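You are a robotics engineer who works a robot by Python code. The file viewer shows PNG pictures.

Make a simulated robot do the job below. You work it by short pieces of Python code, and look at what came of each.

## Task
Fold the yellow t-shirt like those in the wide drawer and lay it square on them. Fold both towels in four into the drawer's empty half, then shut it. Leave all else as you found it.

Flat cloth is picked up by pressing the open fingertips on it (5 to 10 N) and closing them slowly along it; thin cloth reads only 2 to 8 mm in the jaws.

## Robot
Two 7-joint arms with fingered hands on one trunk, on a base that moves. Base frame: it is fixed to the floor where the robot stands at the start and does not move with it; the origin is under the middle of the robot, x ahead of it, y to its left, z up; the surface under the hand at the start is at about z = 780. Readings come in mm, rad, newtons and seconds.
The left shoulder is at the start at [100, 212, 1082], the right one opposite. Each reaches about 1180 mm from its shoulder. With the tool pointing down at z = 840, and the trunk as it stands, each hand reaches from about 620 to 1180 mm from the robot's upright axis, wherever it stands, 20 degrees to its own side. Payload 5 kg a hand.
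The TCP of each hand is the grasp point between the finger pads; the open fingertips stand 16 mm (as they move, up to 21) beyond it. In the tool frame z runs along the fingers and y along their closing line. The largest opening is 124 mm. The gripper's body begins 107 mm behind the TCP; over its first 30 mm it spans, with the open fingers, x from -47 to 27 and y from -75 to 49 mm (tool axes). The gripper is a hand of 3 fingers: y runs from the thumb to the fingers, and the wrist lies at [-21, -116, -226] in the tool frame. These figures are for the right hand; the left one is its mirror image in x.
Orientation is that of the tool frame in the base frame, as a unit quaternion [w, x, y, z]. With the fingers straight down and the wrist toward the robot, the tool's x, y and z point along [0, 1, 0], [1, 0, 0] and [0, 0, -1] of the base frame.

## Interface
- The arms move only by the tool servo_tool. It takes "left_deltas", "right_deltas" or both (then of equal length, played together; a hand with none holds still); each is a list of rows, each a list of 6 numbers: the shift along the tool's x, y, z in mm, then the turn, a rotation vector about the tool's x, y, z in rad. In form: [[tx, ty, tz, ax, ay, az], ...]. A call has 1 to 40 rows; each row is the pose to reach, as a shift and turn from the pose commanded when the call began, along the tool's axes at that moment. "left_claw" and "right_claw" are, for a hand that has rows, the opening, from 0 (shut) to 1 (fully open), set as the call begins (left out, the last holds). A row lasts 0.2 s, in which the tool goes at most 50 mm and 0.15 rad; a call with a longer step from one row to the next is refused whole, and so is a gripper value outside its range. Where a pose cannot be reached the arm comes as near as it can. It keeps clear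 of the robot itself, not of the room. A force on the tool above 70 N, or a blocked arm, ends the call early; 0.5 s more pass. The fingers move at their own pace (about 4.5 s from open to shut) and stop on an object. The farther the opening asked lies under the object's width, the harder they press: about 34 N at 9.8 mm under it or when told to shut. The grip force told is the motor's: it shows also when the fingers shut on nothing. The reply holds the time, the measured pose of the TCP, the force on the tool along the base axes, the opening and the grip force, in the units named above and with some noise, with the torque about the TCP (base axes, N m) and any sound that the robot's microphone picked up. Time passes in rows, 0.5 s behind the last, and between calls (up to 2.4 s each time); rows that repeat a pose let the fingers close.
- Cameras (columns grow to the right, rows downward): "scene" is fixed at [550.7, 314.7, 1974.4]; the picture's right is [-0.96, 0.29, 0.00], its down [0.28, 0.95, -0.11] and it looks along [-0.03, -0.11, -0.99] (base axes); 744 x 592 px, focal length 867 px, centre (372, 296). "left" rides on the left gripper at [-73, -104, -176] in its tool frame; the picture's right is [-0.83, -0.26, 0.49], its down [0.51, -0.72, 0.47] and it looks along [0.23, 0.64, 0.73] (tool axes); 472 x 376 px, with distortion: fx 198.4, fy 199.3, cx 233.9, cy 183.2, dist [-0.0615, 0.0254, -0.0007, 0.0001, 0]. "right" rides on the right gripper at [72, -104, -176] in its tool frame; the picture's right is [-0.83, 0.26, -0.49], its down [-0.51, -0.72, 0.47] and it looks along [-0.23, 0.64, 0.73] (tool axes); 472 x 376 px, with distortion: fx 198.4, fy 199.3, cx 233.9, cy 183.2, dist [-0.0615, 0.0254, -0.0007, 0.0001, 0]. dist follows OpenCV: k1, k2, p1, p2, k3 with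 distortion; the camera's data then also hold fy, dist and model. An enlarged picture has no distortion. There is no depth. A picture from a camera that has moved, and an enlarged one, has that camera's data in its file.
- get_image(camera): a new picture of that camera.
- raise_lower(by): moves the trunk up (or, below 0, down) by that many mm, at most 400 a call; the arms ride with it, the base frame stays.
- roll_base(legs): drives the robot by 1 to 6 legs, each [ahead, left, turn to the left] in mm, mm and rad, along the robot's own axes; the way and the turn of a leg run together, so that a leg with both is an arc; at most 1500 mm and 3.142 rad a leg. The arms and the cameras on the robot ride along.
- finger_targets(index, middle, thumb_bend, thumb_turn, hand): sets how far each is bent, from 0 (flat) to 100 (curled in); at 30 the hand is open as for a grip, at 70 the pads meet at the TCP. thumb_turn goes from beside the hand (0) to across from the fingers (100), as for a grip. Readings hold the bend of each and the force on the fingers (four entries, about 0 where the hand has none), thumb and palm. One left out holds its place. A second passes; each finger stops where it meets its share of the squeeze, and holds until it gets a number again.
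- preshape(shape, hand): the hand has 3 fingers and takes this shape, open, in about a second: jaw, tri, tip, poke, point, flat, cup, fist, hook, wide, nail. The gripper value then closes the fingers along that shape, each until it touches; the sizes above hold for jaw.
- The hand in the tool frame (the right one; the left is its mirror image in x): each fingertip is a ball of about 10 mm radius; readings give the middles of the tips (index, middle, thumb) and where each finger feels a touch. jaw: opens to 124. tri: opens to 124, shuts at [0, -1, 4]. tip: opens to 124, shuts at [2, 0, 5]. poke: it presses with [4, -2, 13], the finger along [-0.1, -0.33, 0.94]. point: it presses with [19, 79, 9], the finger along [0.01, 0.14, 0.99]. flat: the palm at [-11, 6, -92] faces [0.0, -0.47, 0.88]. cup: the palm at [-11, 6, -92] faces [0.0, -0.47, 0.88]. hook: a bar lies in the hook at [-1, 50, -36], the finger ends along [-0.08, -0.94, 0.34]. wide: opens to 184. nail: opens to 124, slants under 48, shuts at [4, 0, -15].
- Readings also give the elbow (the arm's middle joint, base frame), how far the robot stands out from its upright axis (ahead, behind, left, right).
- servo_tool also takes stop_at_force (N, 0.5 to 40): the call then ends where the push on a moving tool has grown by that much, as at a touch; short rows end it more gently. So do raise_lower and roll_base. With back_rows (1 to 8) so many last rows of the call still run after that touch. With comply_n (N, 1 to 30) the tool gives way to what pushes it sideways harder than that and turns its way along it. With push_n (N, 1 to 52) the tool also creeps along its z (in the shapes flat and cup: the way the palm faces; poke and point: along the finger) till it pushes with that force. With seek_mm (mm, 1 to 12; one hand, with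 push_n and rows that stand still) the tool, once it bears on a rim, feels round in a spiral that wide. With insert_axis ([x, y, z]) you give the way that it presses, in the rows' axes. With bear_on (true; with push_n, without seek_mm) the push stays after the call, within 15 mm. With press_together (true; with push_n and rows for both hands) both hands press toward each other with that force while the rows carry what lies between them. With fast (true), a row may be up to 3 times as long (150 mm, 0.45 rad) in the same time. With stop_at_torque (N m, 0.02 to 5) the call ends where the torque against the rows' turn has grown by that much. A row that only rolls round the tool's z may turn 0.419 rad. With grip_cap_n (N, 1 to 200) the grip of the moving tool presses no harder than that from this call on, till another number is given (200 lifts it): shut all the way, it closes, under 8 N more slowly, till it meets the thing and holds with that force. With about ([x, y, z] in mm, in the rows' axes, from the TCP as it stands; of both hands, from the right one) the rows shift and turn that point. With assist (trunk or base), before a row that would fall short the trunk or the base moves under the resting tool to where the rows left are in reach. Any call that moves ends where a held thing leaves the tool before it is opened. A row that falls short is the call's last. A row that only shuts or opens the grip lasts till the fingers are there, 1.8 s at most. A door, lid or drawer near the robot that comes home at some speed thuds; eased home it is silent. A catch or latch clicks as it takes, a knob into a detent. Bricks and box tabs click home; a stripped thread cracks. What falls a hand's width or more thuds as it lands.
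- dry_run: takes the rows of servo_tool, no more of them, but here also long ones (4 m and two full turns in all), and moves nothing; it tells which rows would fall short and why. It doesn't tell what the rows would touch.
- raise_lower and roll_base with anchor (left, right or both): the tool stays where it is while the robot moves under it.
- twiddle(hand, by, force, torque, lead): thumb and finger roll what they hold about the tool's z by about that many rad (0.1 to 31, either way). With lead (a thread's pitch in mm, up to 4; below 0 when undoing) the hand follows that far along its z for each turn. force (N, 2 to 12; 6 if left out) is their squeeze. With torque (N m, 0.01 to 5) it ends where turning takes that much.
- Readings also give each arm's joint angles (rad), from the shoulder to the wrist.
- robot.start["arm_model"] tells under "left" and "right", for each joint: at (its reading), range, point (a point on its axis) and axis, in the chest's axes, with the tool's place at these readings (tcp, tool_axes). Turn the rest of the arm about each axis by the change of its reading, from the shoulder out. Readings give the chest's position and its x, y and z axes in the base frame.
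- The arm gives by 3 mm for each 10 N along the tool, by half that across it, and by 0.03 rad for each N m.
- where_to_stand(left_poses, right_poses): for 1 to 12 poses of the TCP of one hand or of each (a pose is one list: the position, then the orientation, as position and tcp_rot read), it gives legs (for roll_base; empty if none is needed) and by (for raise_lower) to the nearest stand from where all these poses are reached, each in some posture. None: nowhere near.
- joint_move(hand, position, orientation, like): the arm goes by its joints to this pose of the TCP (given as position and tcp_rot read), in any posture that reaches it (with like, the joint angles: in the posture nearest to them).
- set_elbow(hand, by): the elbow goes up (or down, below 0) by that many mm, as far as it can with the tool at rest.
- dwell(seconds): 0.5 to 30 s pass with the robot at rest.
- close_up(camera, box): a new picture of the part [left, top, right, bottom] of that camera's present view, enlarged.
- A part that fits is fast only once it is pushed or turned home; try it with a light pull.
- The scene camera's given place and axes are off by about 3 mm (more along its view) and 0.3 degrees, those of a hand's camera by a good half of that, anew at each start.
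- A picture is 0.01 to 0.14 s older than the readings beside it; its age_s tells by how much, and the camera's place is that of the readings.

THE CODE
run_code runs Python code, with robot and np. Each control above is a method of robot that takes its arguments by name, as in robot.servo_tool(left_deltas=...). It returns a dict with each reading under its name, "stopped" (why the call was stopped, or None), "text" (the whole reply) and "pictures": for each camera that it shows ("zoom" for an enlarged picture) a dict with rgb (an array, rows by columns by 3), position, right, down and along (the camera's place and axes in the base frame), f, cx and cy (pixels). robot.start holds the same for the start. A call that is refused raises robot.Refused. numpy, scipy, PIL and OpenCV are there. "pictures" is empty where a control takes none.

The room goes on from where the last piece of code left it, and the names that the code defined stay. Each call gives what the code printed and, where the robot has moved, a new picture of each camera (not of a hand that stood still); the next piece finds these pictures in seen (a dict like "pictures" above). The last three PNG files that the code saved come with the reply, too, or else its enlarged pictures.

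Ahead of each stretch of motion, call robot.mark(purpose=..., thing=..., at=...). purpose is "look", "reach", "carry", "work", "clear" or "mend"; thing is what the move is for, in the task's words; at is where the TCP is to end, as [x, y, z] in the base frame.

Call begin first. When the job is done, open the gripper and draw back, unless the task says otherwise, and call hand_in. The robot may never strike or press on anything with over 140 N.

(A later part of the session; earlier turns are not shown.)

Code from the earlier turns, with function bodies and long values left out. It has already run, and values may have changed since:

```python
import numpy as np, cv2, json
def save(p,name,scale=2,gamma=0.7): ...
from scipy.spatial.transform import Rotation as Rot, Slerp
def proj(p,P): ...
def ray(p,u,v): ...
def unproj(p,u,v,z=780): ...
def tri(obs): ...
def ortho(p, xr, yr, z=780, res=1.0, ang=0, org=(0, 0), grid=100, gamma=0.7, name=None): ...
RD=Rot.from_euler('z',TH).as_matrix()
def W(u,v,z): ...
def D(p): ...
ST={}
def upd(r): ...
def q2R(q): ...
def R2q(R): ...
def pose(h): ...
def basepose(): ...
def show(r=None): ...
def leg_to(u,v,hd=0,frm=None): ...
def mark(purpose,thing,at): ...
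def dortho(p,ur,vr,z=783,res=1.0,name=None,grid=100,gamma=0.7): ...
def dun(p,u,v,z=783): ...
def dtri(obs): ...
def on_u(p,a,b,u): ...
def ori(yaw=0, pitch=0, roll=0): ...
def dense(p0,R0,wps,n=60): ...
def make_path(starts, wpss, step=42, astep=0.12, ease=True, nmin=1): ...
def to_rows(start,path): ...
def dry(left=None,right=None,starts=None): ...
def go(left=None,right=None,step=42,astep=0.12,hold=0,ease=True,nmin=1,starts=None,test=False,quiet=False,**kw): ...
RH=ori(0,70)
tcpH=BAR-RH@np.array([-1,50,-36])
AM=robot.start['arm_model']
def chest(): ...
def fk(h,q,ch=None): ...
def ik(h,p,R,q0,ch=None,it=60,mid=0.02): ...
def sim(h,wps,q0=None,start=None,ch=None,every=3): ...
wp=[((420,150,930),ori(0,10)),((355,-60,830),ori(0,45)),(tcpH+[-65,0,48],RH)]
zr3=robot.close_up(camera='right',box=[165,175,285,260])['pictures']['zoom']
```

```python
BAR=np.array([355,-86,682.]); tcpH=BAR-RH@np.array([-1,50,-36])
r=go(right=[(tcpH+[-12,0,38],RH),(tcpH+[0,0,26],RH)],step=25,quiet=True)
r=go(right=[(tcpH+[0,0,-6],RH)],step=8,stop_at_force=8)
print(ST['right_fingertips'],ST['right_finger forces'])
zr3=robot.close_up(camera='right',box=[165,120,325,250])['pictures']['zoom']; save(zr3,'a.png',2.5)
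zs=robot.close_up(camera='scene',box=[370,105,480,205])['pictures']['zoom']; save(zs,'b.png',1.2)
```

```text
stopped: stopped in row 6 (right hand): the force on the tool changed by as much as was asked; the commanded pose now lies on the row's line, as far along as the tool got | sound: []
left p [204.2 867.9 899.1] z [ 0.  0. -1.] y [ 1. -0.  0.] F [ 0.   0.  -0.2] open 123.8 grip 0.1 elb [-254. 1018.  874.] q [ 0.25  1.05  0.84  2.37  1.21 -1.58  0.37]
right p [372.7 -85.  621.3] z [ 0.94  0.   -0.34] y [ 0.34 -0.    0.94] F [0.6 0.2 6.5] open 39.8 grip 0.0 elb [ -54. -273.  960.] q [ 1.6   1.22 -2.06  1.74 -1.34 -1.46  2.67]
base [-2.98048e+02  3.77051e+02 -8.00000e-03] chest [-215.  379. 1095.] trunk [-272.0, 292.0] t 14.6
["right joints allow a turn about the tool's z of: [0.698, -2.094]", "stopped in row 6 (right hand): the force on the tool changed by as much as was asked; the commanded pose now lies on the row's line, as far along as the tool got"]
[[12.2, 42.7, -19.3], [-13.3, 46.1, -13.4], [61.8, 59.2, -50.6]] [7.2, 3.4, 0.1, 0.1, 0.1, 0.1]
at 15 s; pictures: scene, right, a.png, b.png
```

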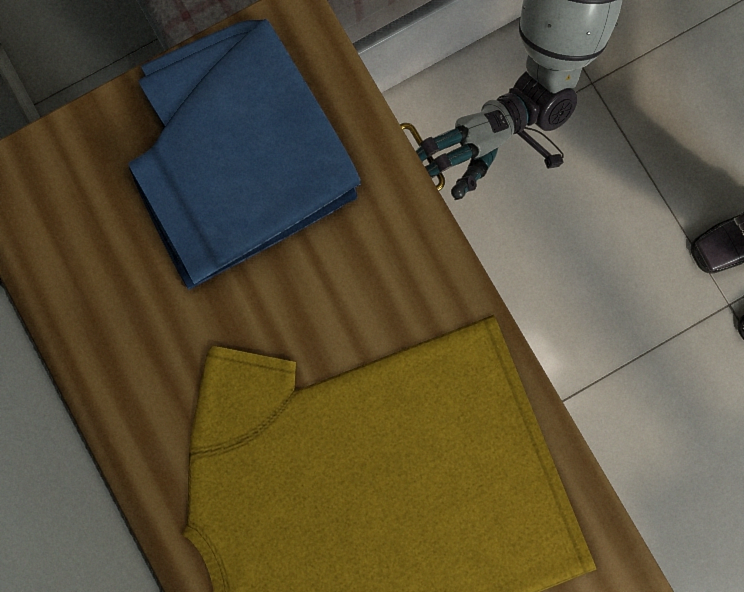

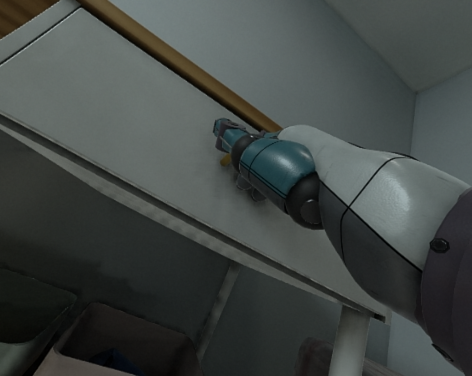

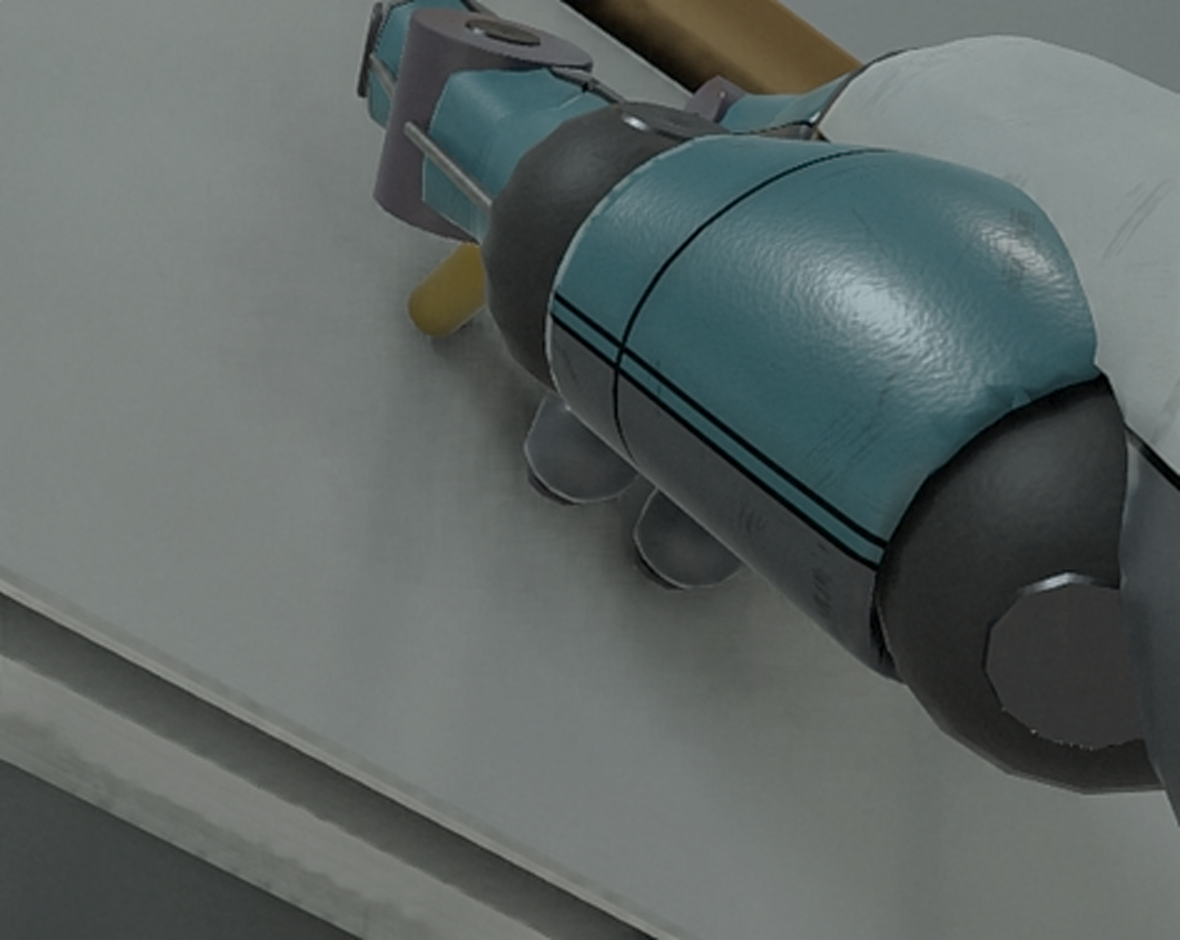

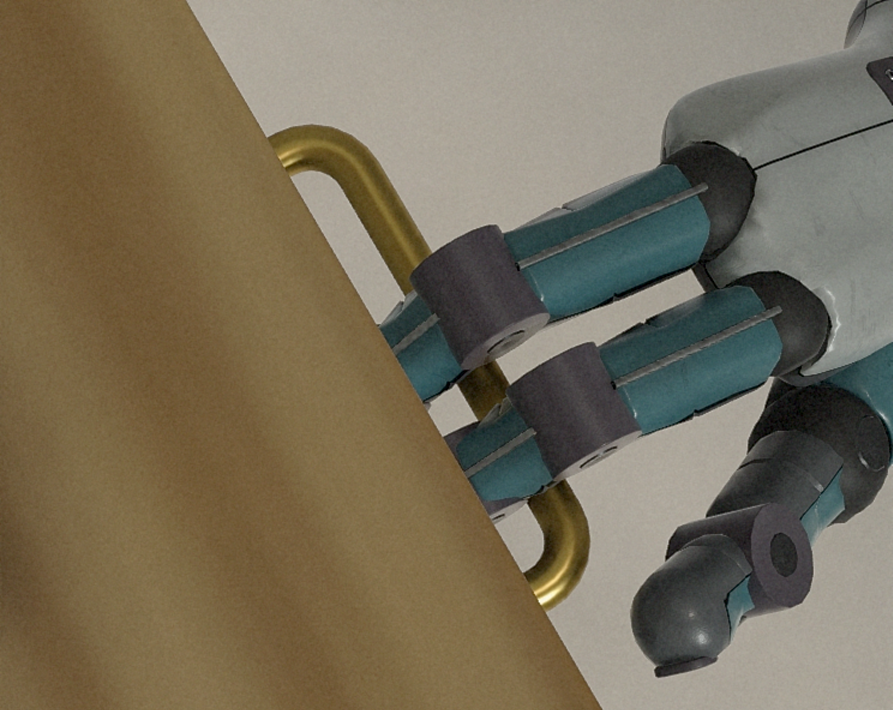

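```python
mark('work','wide drawer',tcpH-[400,0,0])
p,R=pose('right')
r=go(right=[(p+[-15,0,0],RH)],step=5,quiet=True); print(D(ST['right_force']).round(1),ST['right_fingertips'],ST['right_finger forces'])
r=go(right=[(p+[-240,0,0],RH)],step=22)
print(ST['right_fingertips'],ST['right_finger forces'])
```

```text
[ 5.8 -0.3  8.8] [[12.6, 41.9, -20.3], [-15.3, 46.8, -13.4], [61.8, 59.2, -50.6]] [10.5, 1.2, 0.0, 0.1, 0.0, 0.1]
stopped: None | sound: []
left p [204.3 868.4 898.8] z [ 0.  0. -1.] y [ 1. -0.  0.] F [-0.1  0.1 -0.1] open 123.8 grip 0.1 elb [-253. 1019.  874.] q [ 0.25  1.05  0.84  2.37  1.21 -1.59  0.37]
right p [132.4 -85.  621.1] z [ 0.94 -0.01 -0.35] y [0.35 0.   0.94] F [ 5.2  1.8 16.9] open 39.9 grip 0.0 elb [-154. -301.  986.] q [ 1.26  1.41 -2.08  1.97 -1.6  -1.75  2.59]
base [-2.98048e+02  3.77051e+02 -8.00000e-03] chest [-215.  380. 1094.] trunk [-272.0, 292.0] t 18.9
["right joints allow a turn about the tool's z of: [0.524, -2.269]"]
[[12.0, 42.5, -19.6], [-14.0, 45.7, -12.2], [61.8, 59.2, -50.6]] [17.4, 2.8, 0.0, 0.1, 0.0, 0.1]
at 19 s; pictures: scene, right
```

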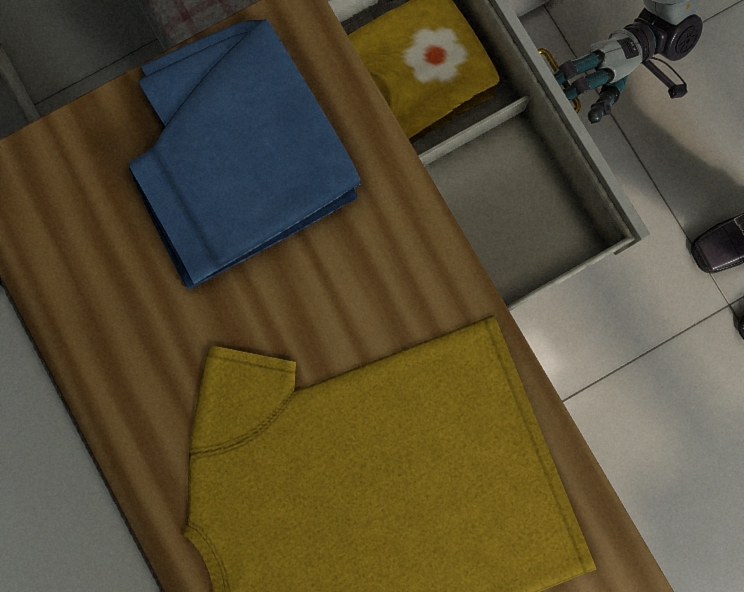

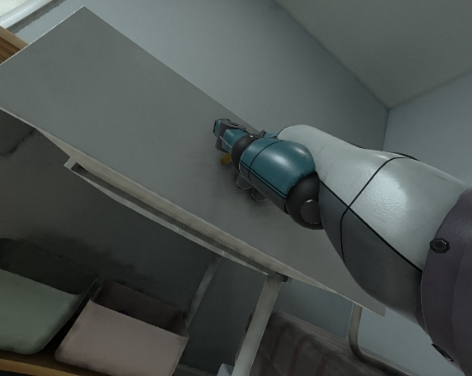

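```python
p,R=pose('right')
go(right=[(p+[-200,0,3],RH)],step=10,test=True)
r=go(right=[(p+[-200,0,3],RH)],step=10,stop_at_force=9)
print(ST['right_fingertips'],ST['right_finger forces'])
```

```text
22 rows: every row is in reach
right fingertips at the last pose, as now bent (base frame): [[-56.0, -91.0, 664.0], [-42.0, -114.0, 664.0], [-91.0, -48.0, 689.0]]
stopped: stopped in row 14 (right hand): the force on the tool changed by as much as was asked; the commanded pose now lies on the row's line, as far along as the tool got | sound: []
left p [204.6 868.2 898.8] z [ 0.  0. -1.] y [ 1. -0.  0.] F [0.  0.1 0. ] open 123.8 grip 0.0 elb [-253. 1018.  874.] q [ 0.25  1.05  0.84  2.37  1.21 -1.58  0.37]
right p [ 13.1 -85.5 624.4] z [ 0.94 -0.01 -0.35] y [ 0.35 -0.    0.94] F [ 1.5  5.2 12.7] open 39.3 grip 0.1 elb [-183. -303.  986.] q [ 1.01  1.43 -2.06  1.99 -1.73 -1.95  2.55]
base [-2.98145e+02  3.77074e+02 -8.00000e-03] chest [-215.  380. 1095.] trunk [-272.0, 292.0] t 24.5
["right joints allow a turn about the tool's z of: [0.524, -2.443]", "stopped in row 14 (right hand): the force on the tool changed by as much as was asked; the commanded pose now lies on the row's line, as far along as the tool got"]
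[[12.2, 39.7, -20.2], [-13.9, 45.1, -12.0], [61.8, 59.2, -50.6]] [16.9, 8.6, 0.0, 0.1, 0.1, 0.1]
at 24 s; pictures: scene, right
```

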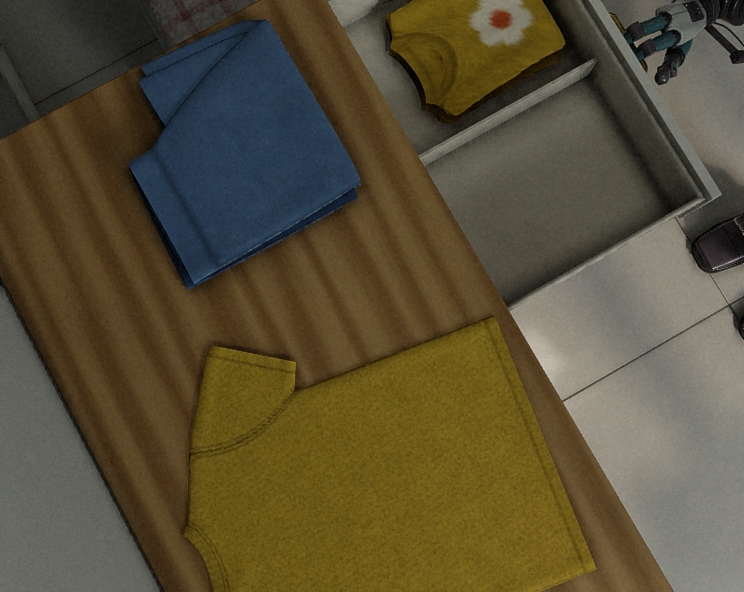

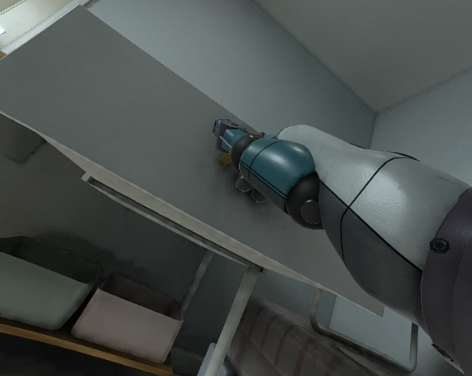

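```python
P2=dict(seen)
zs=robot.close_up(camera='scene',box=[365,0,605,150])['pictures']['zoom']; save(zs,'a.png',2,0.55); ZS_stack=zs
dortho(P2['scene'],(0,450),(-420,230),z=660,res=0.5,name='b.png',grid=50,gamma=0.6)
```

```text
at 24 s; pictures: a.png, b.png
```

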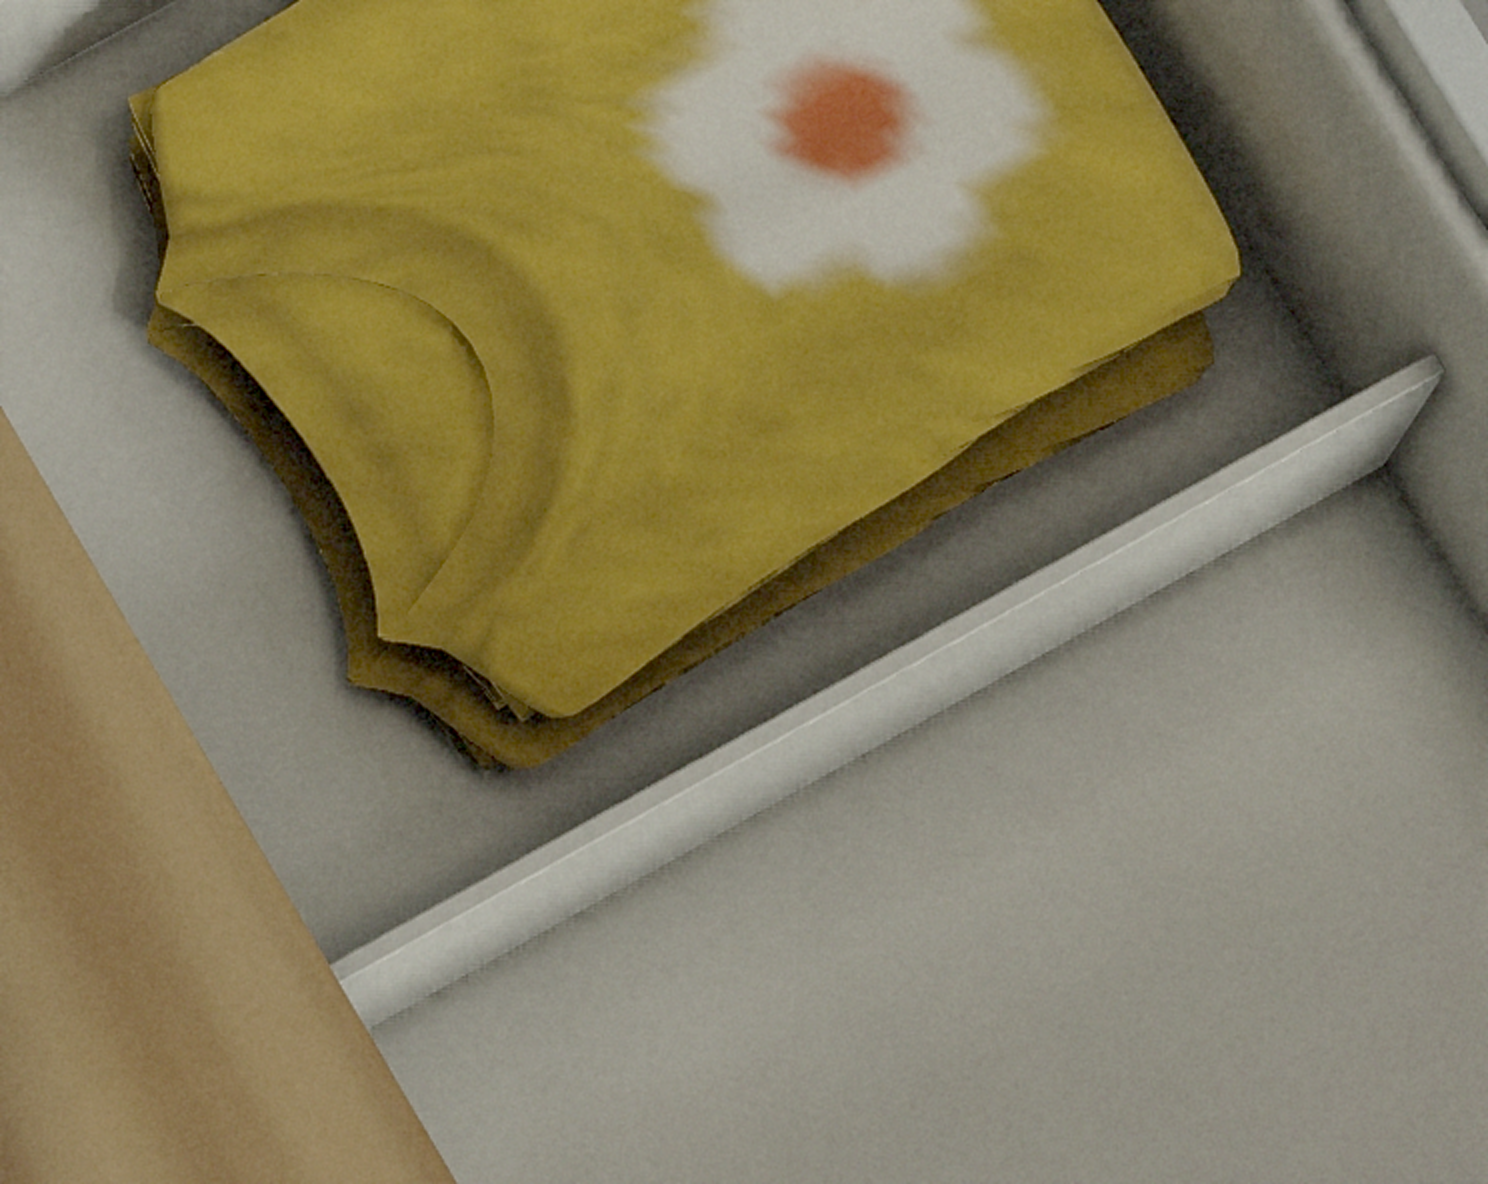

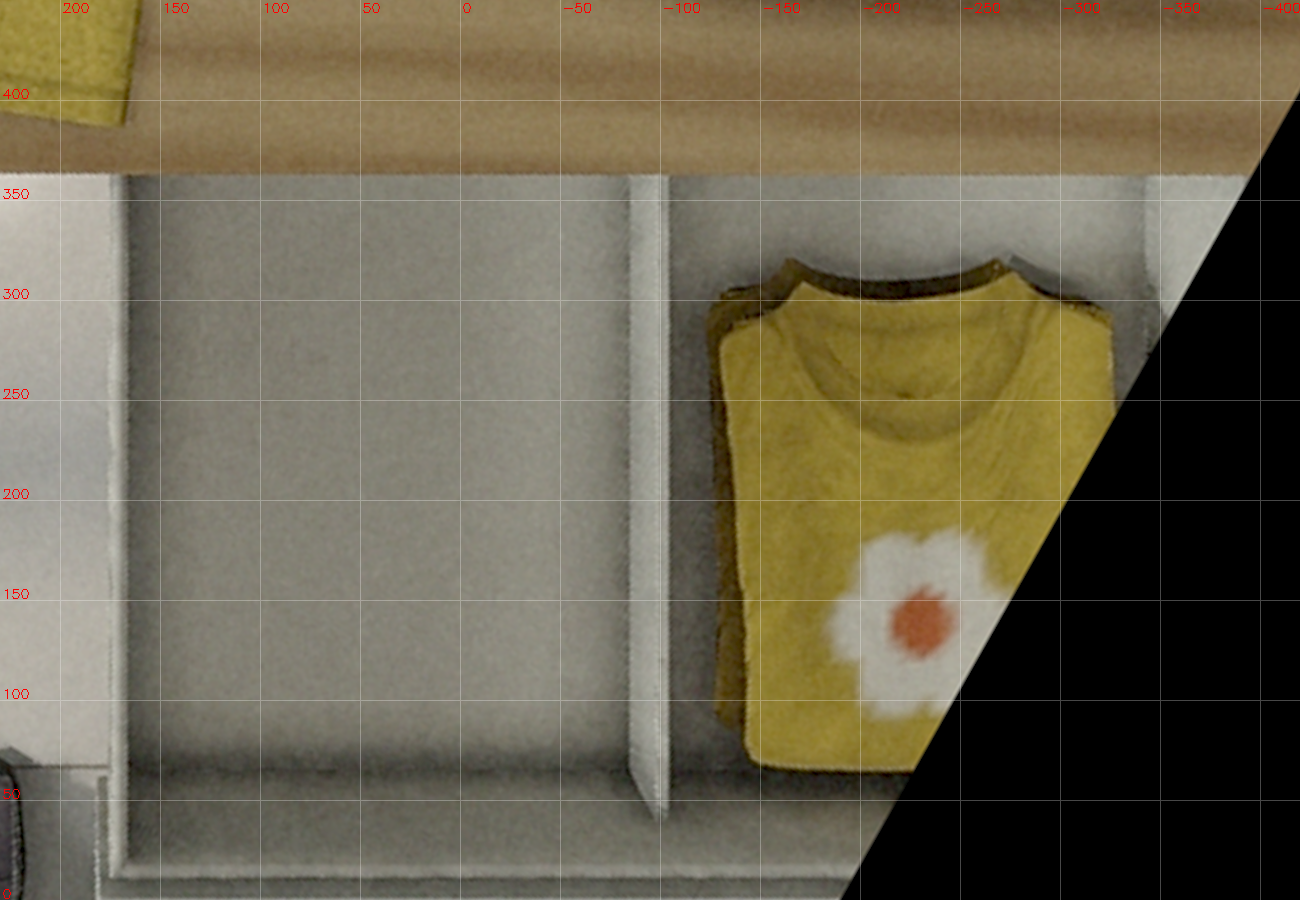

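```python
sc=P2['scene']
zA=robot.close_up(camera='scene',box=[160,300,620,592])['pictures']['zoom']
dortho(zA,(380,980),(-20,640),z=783,res=0.5,name='a.png',grid=50,gamma=0.6)
H0=np.array([434.5,350.]); AX=np.array([0.9883,-0.1527]); LX=np.array([0.1527,0.9883]); SY=np.degrees(np.arctan2(AX[1],AX[0]))
def S(a,l,z): return np.r_[H0+a*AX+l*LX,z]
def chest_at(u,v,hd=0,dz=0):
    c,C=chest(); bu,bv,bt=basepose(); Rz=Rot.from_euler('z',hd-bt).as_matrix()
    return Rz@(c-[bu,bv,0])+[u,v,dz], Rz@C
def best_ik(h,p,R,ch,n=25,seed=0):
    rng=np.random.default_rng(seed); rg=np.array(AM[h]['range']); out=[]
    for i in range(n):
        q0=np.array([1.2,0.9,-0.5,1.5,0,-1,0])+rng.normal(size=7)*[.6,.4,1,.3,1.3,.5,1.5]
        q,ep,er,pts=ik(h,p,R,np.clip(q0,rg[:,0],rg[:,1]),ch,it=40)
        if ep<2 and er<0.02: out.append((np.minimum(q-rg[:,0],rg[:,1]-q).min(),q,pts))
    out.sort(key=lambda x:-x[0]); return out
for bu,bv in[(-150,330),(-200,330)]:
    ch=chest_at(bu,bv); print('base',bu,bv)
    for h,p,R in[('right',S(350,-235,800),ori(70)),('right',S(350,45,810),ori(80,-20)),('left',S(25,-145,800),ori(-99)),('left',S(25,-45,810),ori(-99,20)),
             ('left',S(350,235,800),ori(-90)),('left',S(350,-45,810),ori(-99,-20)),('right',S(25,145,800),ori(81)),('right',S(25,45,810),ori(81,20))]:
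        o=best_ik(h,p,R,ch,8)
        print(h,p.round(0),[(round(m,2),q.round(1).tolist(),pts[3].round(0).tolist()) for m,q,pts in o[:1]])
```

```text
base -150 330
right [745.  64. 800.] [(np.float64(0.84), [2.0, 0.8, -1.3, 1.2, 1.9, -1.2, -0.9], [305.0, -194.0, 1019.0])]
right [787. 341. 810.] [(np.float64(0.58), [2.1, 0.2, -1.5, 0.8, 1.7, -1.4, -0.8], [426.0, 73.0, 1054.0])]
left [437. 203. 800.] [(np.float64(0.57), [2.0, 0.5, -1.4, 1.9, 1.6, -1.1, -0.4], [375.0, 744.0, 986.0])]
left [452. 302. 810.] [(np.float64(0.53), [1.5, 0.7, -0.8, 2.0, 1.7, -1.2, -0.7], [254.0, 816.0, 831.0])]
left [816. 529. 800.] [(np.float64(0.57), [2.1, 0.4, -1.4, 0.6, 2.0, -1.4, -1.4], [399.0, 705.0, 1033.0])]
left [774. 252. 810.] [(np.float64(0.42), [2.1, 0.0, -1.4, 0.7, 1.6, -1.5, -1.1], [427.0, 520.0, 1048.0])]
right [481. 489. 800.] [(np.float64(0.61), [1.8, 0.4, -1.2, 1.9, 1.3, -1.2, -0.0], [364.0, -36.0, 899.0])]
right [466. 391. 810.] [(np.float64(0.42), [1.8, 0.8, -1.3, 2.1, 1.5, -0.7, -0.3], [277.0, -198.0, 937.0])]
base -200 330
right [745.  64. 800.] [(np.float64(0.85), [2.1, 0.7, -1.5, 1.0, -1.1, 1.2, 2.1], [294.0, -150.0, 1048.0])]
right [787. 341. 810.] [(np.float64(0.22), [2.1, -0.1, -0.9, 0.3, 1.2, -1.5, -1.1], [373.0, 199.0, 1057.0])]
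left [437. 203. 800.] [(np.float64(0.7), [2.0, 0.5, -1.4, 1.8, 1.7, -1.1, -0.5], [331.0, 731.0, 987.0])]
left [452. 302. 810.] [(np.float64(0.67), [1.5, 0.6, -0.9, 1.8, 1.8, -1.2, -0.8], [227.0, 799.0, 841.0])]
left [816. 529. 800.] []
left [774. 252. 810.] []
right [481. 489. 800.] [(np.float64(0.74), [1.8, 0.4, -1.2, 1.8, 1.3, -1.2, -0.2], [324.0, -25.0, 913.0])]
right [466. 391. 810.] [(np.float64(0.55), [1.8, 0.8, -1.3, 2.0, 1.6, -0.7, -0.4], [244.0, -182.0, 942.0])]
at 24 s; pictures: a.png
```

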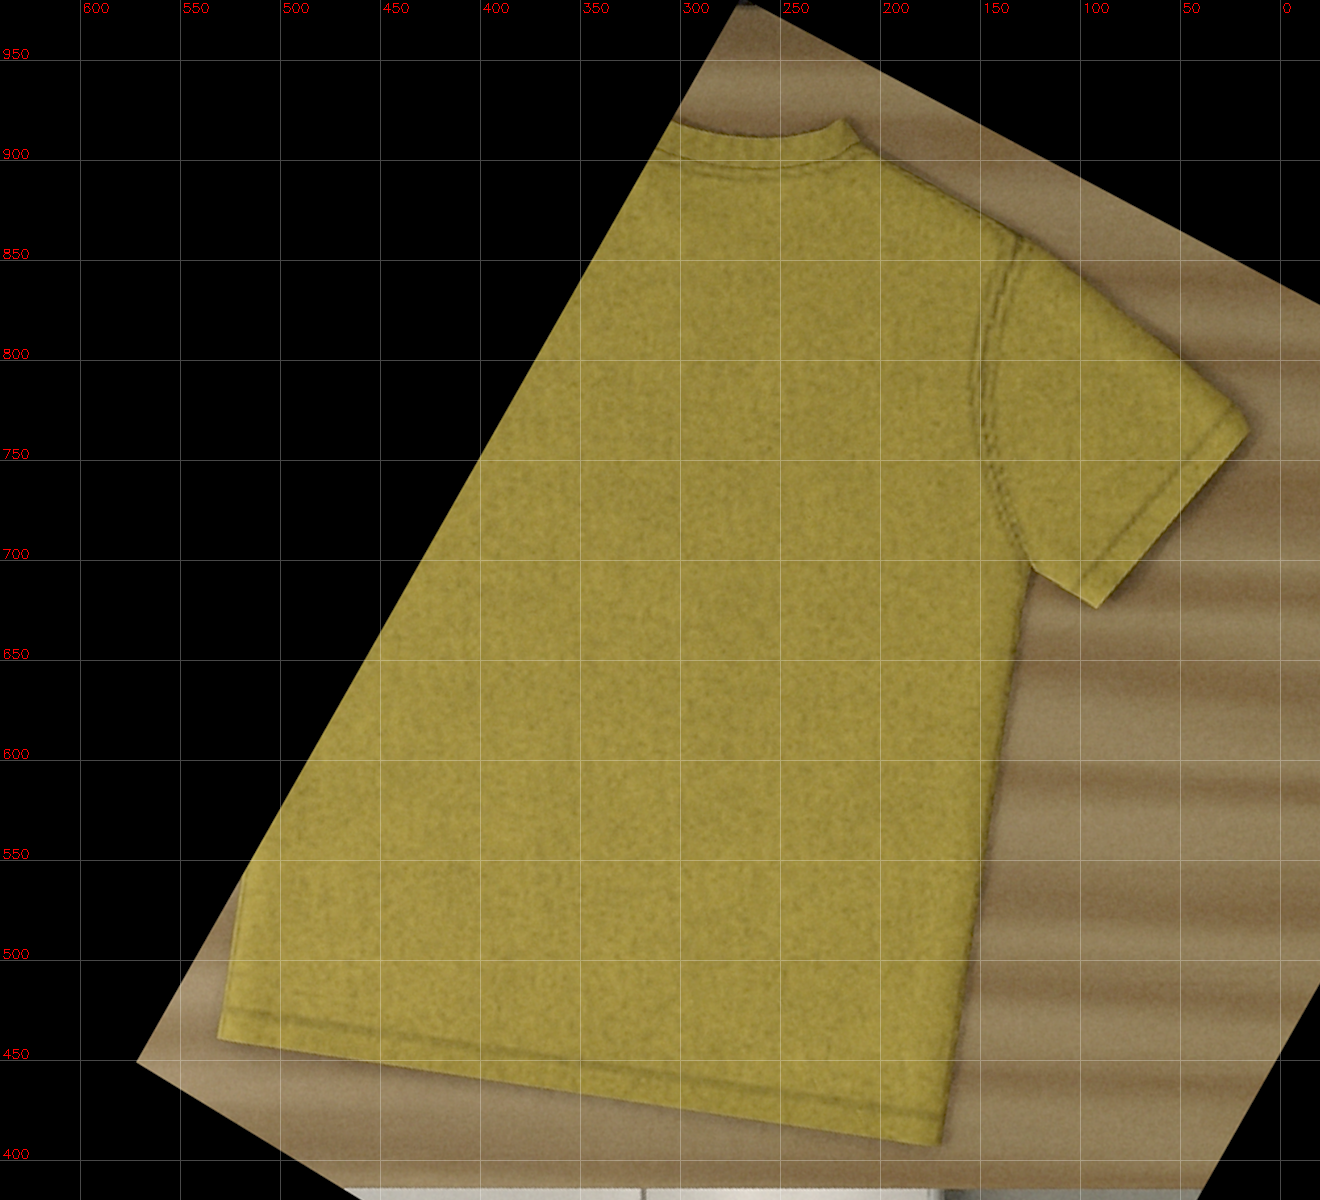

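```python
H0=np.array([434,350.5]); SY=-9.0; AX=np.array([np.cos(np.radians(SY)),np.sin(np.radians(SY))]); LX=np.array([-AX[1],AX[0]])
p,R=pose('right')
wp=[(p+[1,0,28],RH),(p+[-12,-10,90],ori(0,65)),((40,-150,830),ori(10,40)),((210,-190,930),ori(35,5))]
sim('right',wp); go(right=wp,test=True)
```

```text
0 [ 14. -86. 646.] q [ 0.97  1.48 -2.01  2.04 -1.76 -1.92  2.55] err 0 0.00 elb [-193. -306. 1008.] wr [-237. -106.  615.]
3 [   6. -110.  754.] q [ 0.87  1.89 -1.87  2.31 -1.76 -1.62  2.7 ] err 0 0.00 elb [-241. -297. 1193.] wr [-245. -144.  777.]
6 [  41. -151.  832.] q [ 0.46  2.31 -1.45  2.38 -1.66 -1.41  2.97] err 4 0.08 elb [-147. -210. 1375.] wr [-184. -214.  933.]
7 [  58. -159.  852.] q [ 0.14  2.48 -1.31  2.36 -1.6  -1.57  2.97] err 8 0.17 elb [ -27. -156. 1392.] wr [-153. -232.  975.]
8 [  78. -167.  871.] q [ 0.14  2.54 -1.28  2.33 -1.63 -1.48  2.97] err 22 0.22 elb [ -16. -134. 1408.] wr [-127. -246.  994.]
9 [ 102. -174.  888.] q [ 0.2   2.54 -1.23  2.3  -1.68 -1.33  2.97] err 49 0.27 elb [ -35. -133. 1418.] wr [ -98. -256.  997.]
10 [ 130. -181.  903.] q [ 0.21  2.54 -1.16  2.25 -1.72 -1.23  2.97] err 75 0.32 elb [ -36. -132. 1420.] wr [ -65. -265.  998.]
11 [ 160. -186.  916.] q [ 0.2   2.54 -1.08  2.2  -1.76 -1.16  2.97] err 100 0.38 elb [ -27. -132. 1416.] wr [ -31. -273.  996.]
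12 [ 194. -189.  926.] q [ 0.16  2.54 -1.01  2.15 -1.8  -1.11  2.97] err 125 0.44 elb [ -13. -131. 1409.] wr [   3. -282.  993.]
13 [ 210. -190.  930.] q [ 0.14  2.54 -0.98  2.12 -1.81 -1.09  2.97] err 137 0.47 elb [  -5. -130. 1404.] wr [  18. -286.  990.]
14 rows: right hand would fall short: row 7, 8, 9, 10, 11, 12, 13, 14 (row 7: joint 7 at its end (1 is at the shoulder); short by 6.0 mm and 0.017 rad; another posture of the arm reaches the last pose; with assist the robot looks for a place from which the rows are in reach)
right fingertips at the last pose, as now bent (base frame): [[262.0, -101.0, 951.0], [285.0, -114.0, 944.0], [235.0, -56.0, 984.0]]
at 24 s; pictures: scene
```

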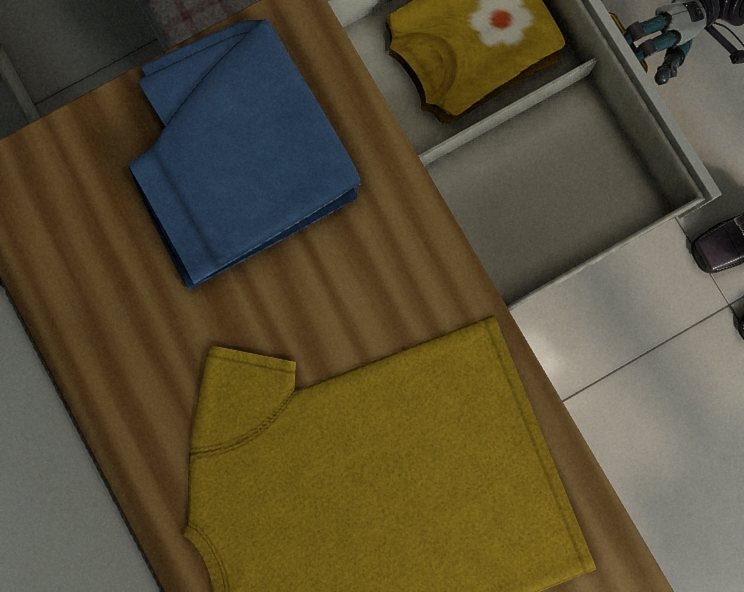

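```python
wp=[(p+[1,0,28],RH),(p+[-8,-15,90],ori(-5,62)),((50,-170,820),ori(-15,40)),((160,-210,900),ori(-10,15)),((260,-210,935),ori(15,0))]
sim('right',wp,every=2); go(right=wp,test=True)
```

```text
0 [ 14. -86. 647.] q [ 0.97  1.48 -2.01  2.04 -1.76 -1.92  2.55] err 0 0.00 elb [-193. -306. 1009.] wr [-238. -106.  615.]
2 [   6. -104.  724.] q [ 0.9   1.74 -1.93  2.3  -1.66 -1.77  2.57] err 0 0.00 elb [-228. -309. 1126.] wr [-249. -100.  735.]
4 [  27. -146.  786.] q [ 0.89  2.05 -1.79  2.48 -1.43 -1.48  2.7 ] err 0 0.00 elb [-257. -273. 1264.] wr [-217. -119.  850.]
5 [  45. -165.  812.] q [ 0.9   2.19 -1.69  2.48 -1.28 -1.29  2.75] err 27 0.05 elb [-272. -241. 1324.] wr [-191. -149.  898.]
6 [  65. -180.  837.] q [ 0.93  2.33 -1.56  2.48 -1.16 -1.04  2.82] err 38 0.06 elb [-290. -203. 1374.] wr [-158. -172.  952.]
7 [  94. -194.  861.] q [ 0.99  2.42 -1.41  2.48 -1.04 -0.75  2.85] err 19 0.03 elb [-314. -175. 1399.] wr [-114. -180. 1004.]
8 [ 127. -205.  882.] q [ 1.05  2.44 -1.25  2.45 -0.85 -0.45  2.79] err 0 0.00 elb [-331. -166. 1402.] wr [ -66. -187. 1047.]
10 [ 182. -210.  910.] q [ 0.99  2.42 -0.98  2.3  -0.55 -0.08  2.6 ] err 0 0.00 elb [-302. -171. 1407.] wr [  21. -216. 1107.]
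12 [ 229. -210.  929.] q [ 0.9   2.35 -0.78  2.12 -0.48  0.22  2.48] err 0 0.00 elb [-262. -190. 1397.] wr [  97. -244. 1144.]
14 [ 260. -210.  935.] q [ 0.79  2.3  -0.64  1.99 -0.44  0.42  2.39] err 0 0.00 elb [-222. -202. 1388.] wr [ 154. -261. 1161.]
15 rows: right hand would fall short: row 6, 7, 8 (row 6: joint 4 at its end (1 is at the shoulder); short by 6.0 mm and 0.017 rad; another posture of the arm reaches the last pose; with assist the robot looks for a place from which the rows are in reach)
right fingertips at the last pose, as now bent (base frame): [[328.0, -116.0, 953.0], [345.0, -137.0, 945.0], [321.0, -63.0, 984.0]]
at 24 s; pictures: scene
```

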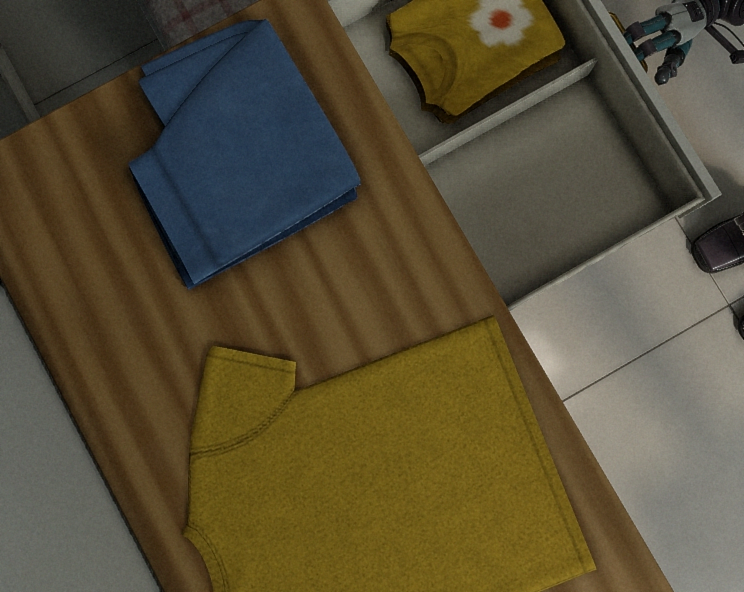

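```python
wp=[(p+[1,0,28],RH),(p+[-8,-35,95],ori(0,62)),((45,-190,815),ori(0,45)),((190,-200,860),ori(-5,30)),((330,-170,900),ori(0,10))]
sim('right',wp,every=2); go(right=wp,test=True)
wp2=wp+[((500,-60,920),ori(35,0)),((600,50,900),ori(70,0))]
sim('right',wp2,every=3); go(right=wp2,test=True)
```

```text
0 [ 14. -86. 647.] q [ 0.97  1.48 -2.01  2.04 -1.76 -1.92  2.55] err 0 0.00 elb [-193. -306. 1009.] wr [-238. -106.  616.]
2 [   5. -121.  719.] q [ 0.91  1.76 -1.93  2.21 -1.74 -1.74  2.67] err 0 0.00 elb [-230. -308. 1133.] wr [-248. -142.  723.]
4 [  22. -169.  783.] q [ 0.86  2.05 -1.78  2.31 -1.65 -1.48  2.87] err 0 0.00 elb [-253. -272. 1266.] wr [-227. -191.  831.]
6 [  77. -195.  831.] q [ 0.93  2.27 -1.58  2.38 -1.5  -1.07  2.97] err 2 0.05 elb [-284. -220. 1352.] wr [-158. -210.  927.]
8 [ 157. -199.  851.] q [ 1.07  2.27 -1.35  2.38 -1.18 -0.66  2.9 ] err 0 0.00 elb [-315. -219. 1342.] wr [ -65. -206.  977.]
10 [ 236. -196.  874.] q [ 1.02  2.22 -1.02  2.29 -0.63 -0.32  2.54] err 0 0.00 elb [-285. -231. 1336.] wr [  39. -205. 1034.]
12 [ 313. -176.  895.] q [ 0.63  2.32 -0.6   2.14 -0.25 -0.12  2.42] err 0 0.00 elb [-172. -197. 1393.] wr [ 151. -195. 1091.]
13 [ 330. -170.  900.] q [ 0.56  2.35 -0.53  2.1  -0.17 -0.07  2.39] err 0 0.00 elb [-147. -184. 1405.] wr [ 177. -191. 1102.]
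14 rows: every row is in reach
right fingertips at the last pose, as now bent (base frame): [[390.0, -71.0, 925.0], [402.0, -94.0, 918.0], [391.0, -19.0, 959.0]]
0 [ 14. -86. 647.] q [ 0.97  1.48 -2.01  2.04 -1.76 -1.92  2.55] err 0 0.00 elb [-193. -306. 1008.] wr [-238. -106.  615.]
3 [  10. -143.  750.] q [ 0.89  1.9  -1.87  2.27 -1.7  -1.63  2.76] err 0 0.00 elb [-244. -296. 1199.] wr [-243. -164.  776.]
6 [  72. -194.  830.] q [ 0.91  2.26 -1.59  2.37 -1.51 -1.11  2.97] err 2 0.05 elb [-278. -222. 1351.] wr [-164. -211.  923.]
9 [ 190. -200.  860.] q [ 1.11  2.24 -1.25  2.36 -0.96 -0.51  2.74] err 0 0.00 elb [-317. -227. 1329.] wr [ -25. -203.  997.]
12 [ 304. -178.  894.] q [ 0.68  2.3  -0.64  2.17 -0.28 -0.15  2.42] err 0 0.00 elb [-188. -203. 1387.] wr [ 136. -196. 1085.]
15 [ 408. -131.  912.] q [ 0.35  2.35 -0.26  1.89 -0.15  0.18  2.28] err 0 0.00 elb [ -76. -180. 1390.] wr [ 280. -184. 1125.]
18 [496. -64. 920.] q [ 0.05  2.4   0.07  1.61 -0.14  0.51  2.14] err 0 0.00 elb [  23. -154. 1360.] wr [ 410. -146. 1145.]
21 [560.  -2. 914.] q [-0.21  2.44  0.36  1.35 -0.15  0.77  1.92] err 0 0.00 elb [  99. -134. 1306.] wr [ 509. -108. 1140.]
24 [600.  50. 900.] q [-0.41  2.52  0.55  1.13 -0.16  0.99  1.74] err 0 0.00 elb [ 159.  -98. 1258.] wr [ 580.  -66. 1126.]
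25 rows: every row is in reach
right fingertips at the last pose, as now bent (base frame): [[562.0, 227.0, 920.0], [589.0, 229.0, 912.0], [515.0, 252.0, 951.0]]
at 24 s; pictures: scene
```

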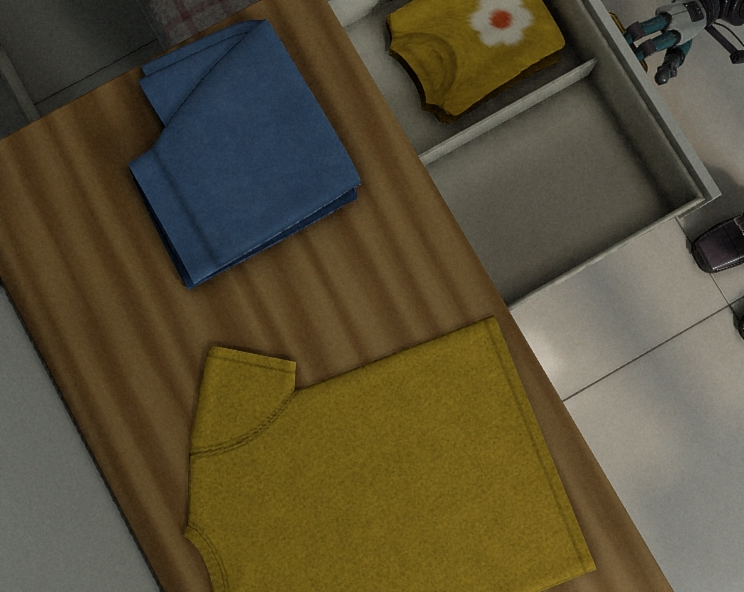

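```python
mark('clear','wide drawer handle',(175,-215,865))
wp=[(p+[1,0,28],RH),(p+[-8,-35,95],ori(0,62)),((45,-190,815),ori(0,45)),((175,-215,865),ori(0,20))]
r=go(right=wp,step=36)
P3=dict(seen) if False else r['pictures']
save(r['pictures']['right'],'a.png',3)
```

```text
stopped: None | sound: []
left p [203.9 867.6 899.6] z [ 0.  0. -1.] y [ 1. -0.  0.] F [-0.3  0.2  0.2] open 123.8 grip 0.0 elb [-253. 1019.  874.] q [ 0.25  1.05  0.84  2.37  1.21 -1.59  0.37]
right p [  51.8 -194.   817.8] z [ 0.68  0.   -0.73] y [0.73 0.01 0.68] F [ 0.1 -0.1  0.7] open 40.0 grip 0.0 elb [-258. -234. 1340.] q [ 0.84  2.22 -1.63  2.35 -1.58 -1.23  3.02]
base [-2.98048e+02  3.77051e+02 -8.00000e-03] chest [-215.  379. 1095.] trunk [-272.0, 292.0] t 26.8
['right hand out of reach, approached as far as the arm can: row 8 (row 8: joint 7 at its end (1 is at the shoulder); short by 16.0 mm and 0.052 rad)', "right joints allow a turn about the tool's z of: [0.0, -2.443]"]
Traceback (most recent call last):
  File "code21", line 6, in <module>
    save(r['pictures']['right'],'a.png',3)
         ~~~~~~~~~~~~~^^^^^^^^^
KeyError: 'right'
at 27 s; pictures: scene, right
```

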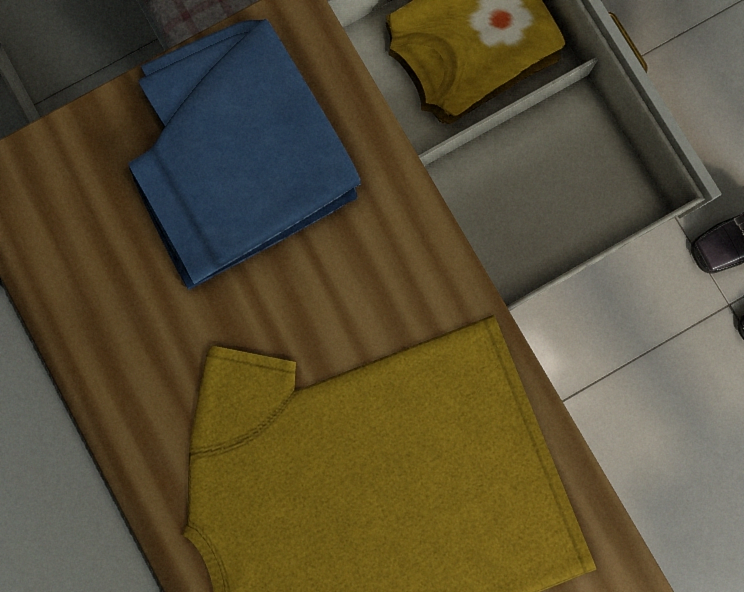

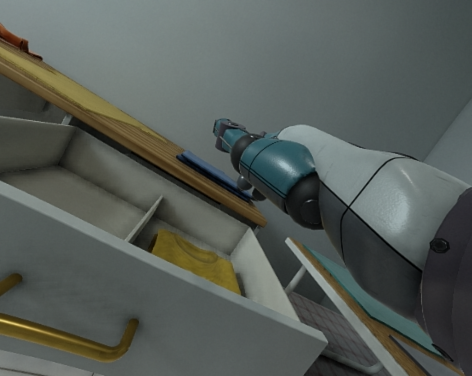

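```python
P3=dict(seen)
zr4=robot.close_up(camera='right',box=[120,185,290,310])['pictures']['zoom']; save(zr4,'a.png',3,0.6)
def family(h,p,R,q0,ch=None,n=40,ds=0.12):
    out=[]
    for sg in(1,-1):
        q=np.array(q0,float); prev=None
        for i in range(n):
            q,ep,er,pts=ik(h,p,R,q,ch,mid=0)
            if ep>2 or er>0.02: break
            out.append((sg*i,q.copy(),pts[3]))
            pp,RR,pts,axs=fk(h,q,ch); J=np.vstack([np.cross(axs,pp-pts).T/300,axs.T]); nv=np.linalg.svd(J)[2][-1]
            if prev is None: nv=nv*sg*np.sign(nv[0])
            elif nv@prev<0: nv=-nv
            prev=nv; q=q+ds*nv
    out.sort(key=lambda x:x[0]); return out
q0=np.array(ST['right_joint angles']); q0[6]=2.95
for i,q,e in family('right',*pose('right'),q0)[::3]: print(i,q.round(2),e.round(0))
for P,R in[((175,-215,865),ori(0,20)),((400,-120,920),ori(35,0))]:
    print(P); 
    for m,q,pts in best_ik('right',np.array(P,float),R,None,16)[:6]: print(round(m,2),q.round(2),pts[3].round(0))
```

```text
(175, -215, 865)
0.23 [ 1.37  2.24 -1.28  2.29 -0.43 -0.08  2.18] [-375. -229. 1290.]
0.23 [ 1.4   2.23 -1.29  2.29 -0.17 -0.07  1.91] [-380. -231. 1282.]
0.23 [ 1.55  2.21 -1.37  2.29  0.89 -0.11  0.8 ] [-403. -237. 1245.]
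0.23 [ 1.59  2.2  -1.38  2.29  0.99 -0.13  0.7 ] [-407. -238. 1236.]
0.23 [ 1.62  2.2  -1.4   2.29  1.05 -0.15  0.63] [-411. -239. 1229.]
0.23 [ 1.93  2.18 -1.55  2.29  1.29 -0.33  0.31] [-439. -244. 1151.]
(400, -120, 920)
0.75 [ 2.14  1.45 -1.37  1.77  1.79 -1.09 -0.33] [-110. -304. 1084.]
0.75 [ 1.65  1.41 -0.82  1.77  1.72 -1.17 -0.32] [-104. -302. 1051.]
0.75 [ 1.93  1.44 -1.14  1.77  1.77 -1.12 -0.33] [-108. -304. 1072.]
0.75 [ 1.78  1.43 -0.96  1.77  1.74 -1.15 -0.32] [-106. -303. 1061.]
0.75 [ 1.39  1.35 -0.49  1.77  1.65 -1.26 -0.31] [ -96. -297. 1016.]
0.75 [-0.27  1.71  0.96  1.77  1.88 -0.99 -0.37] [-114. -303. 1127.]
at 27 s; pictures: a.png
```

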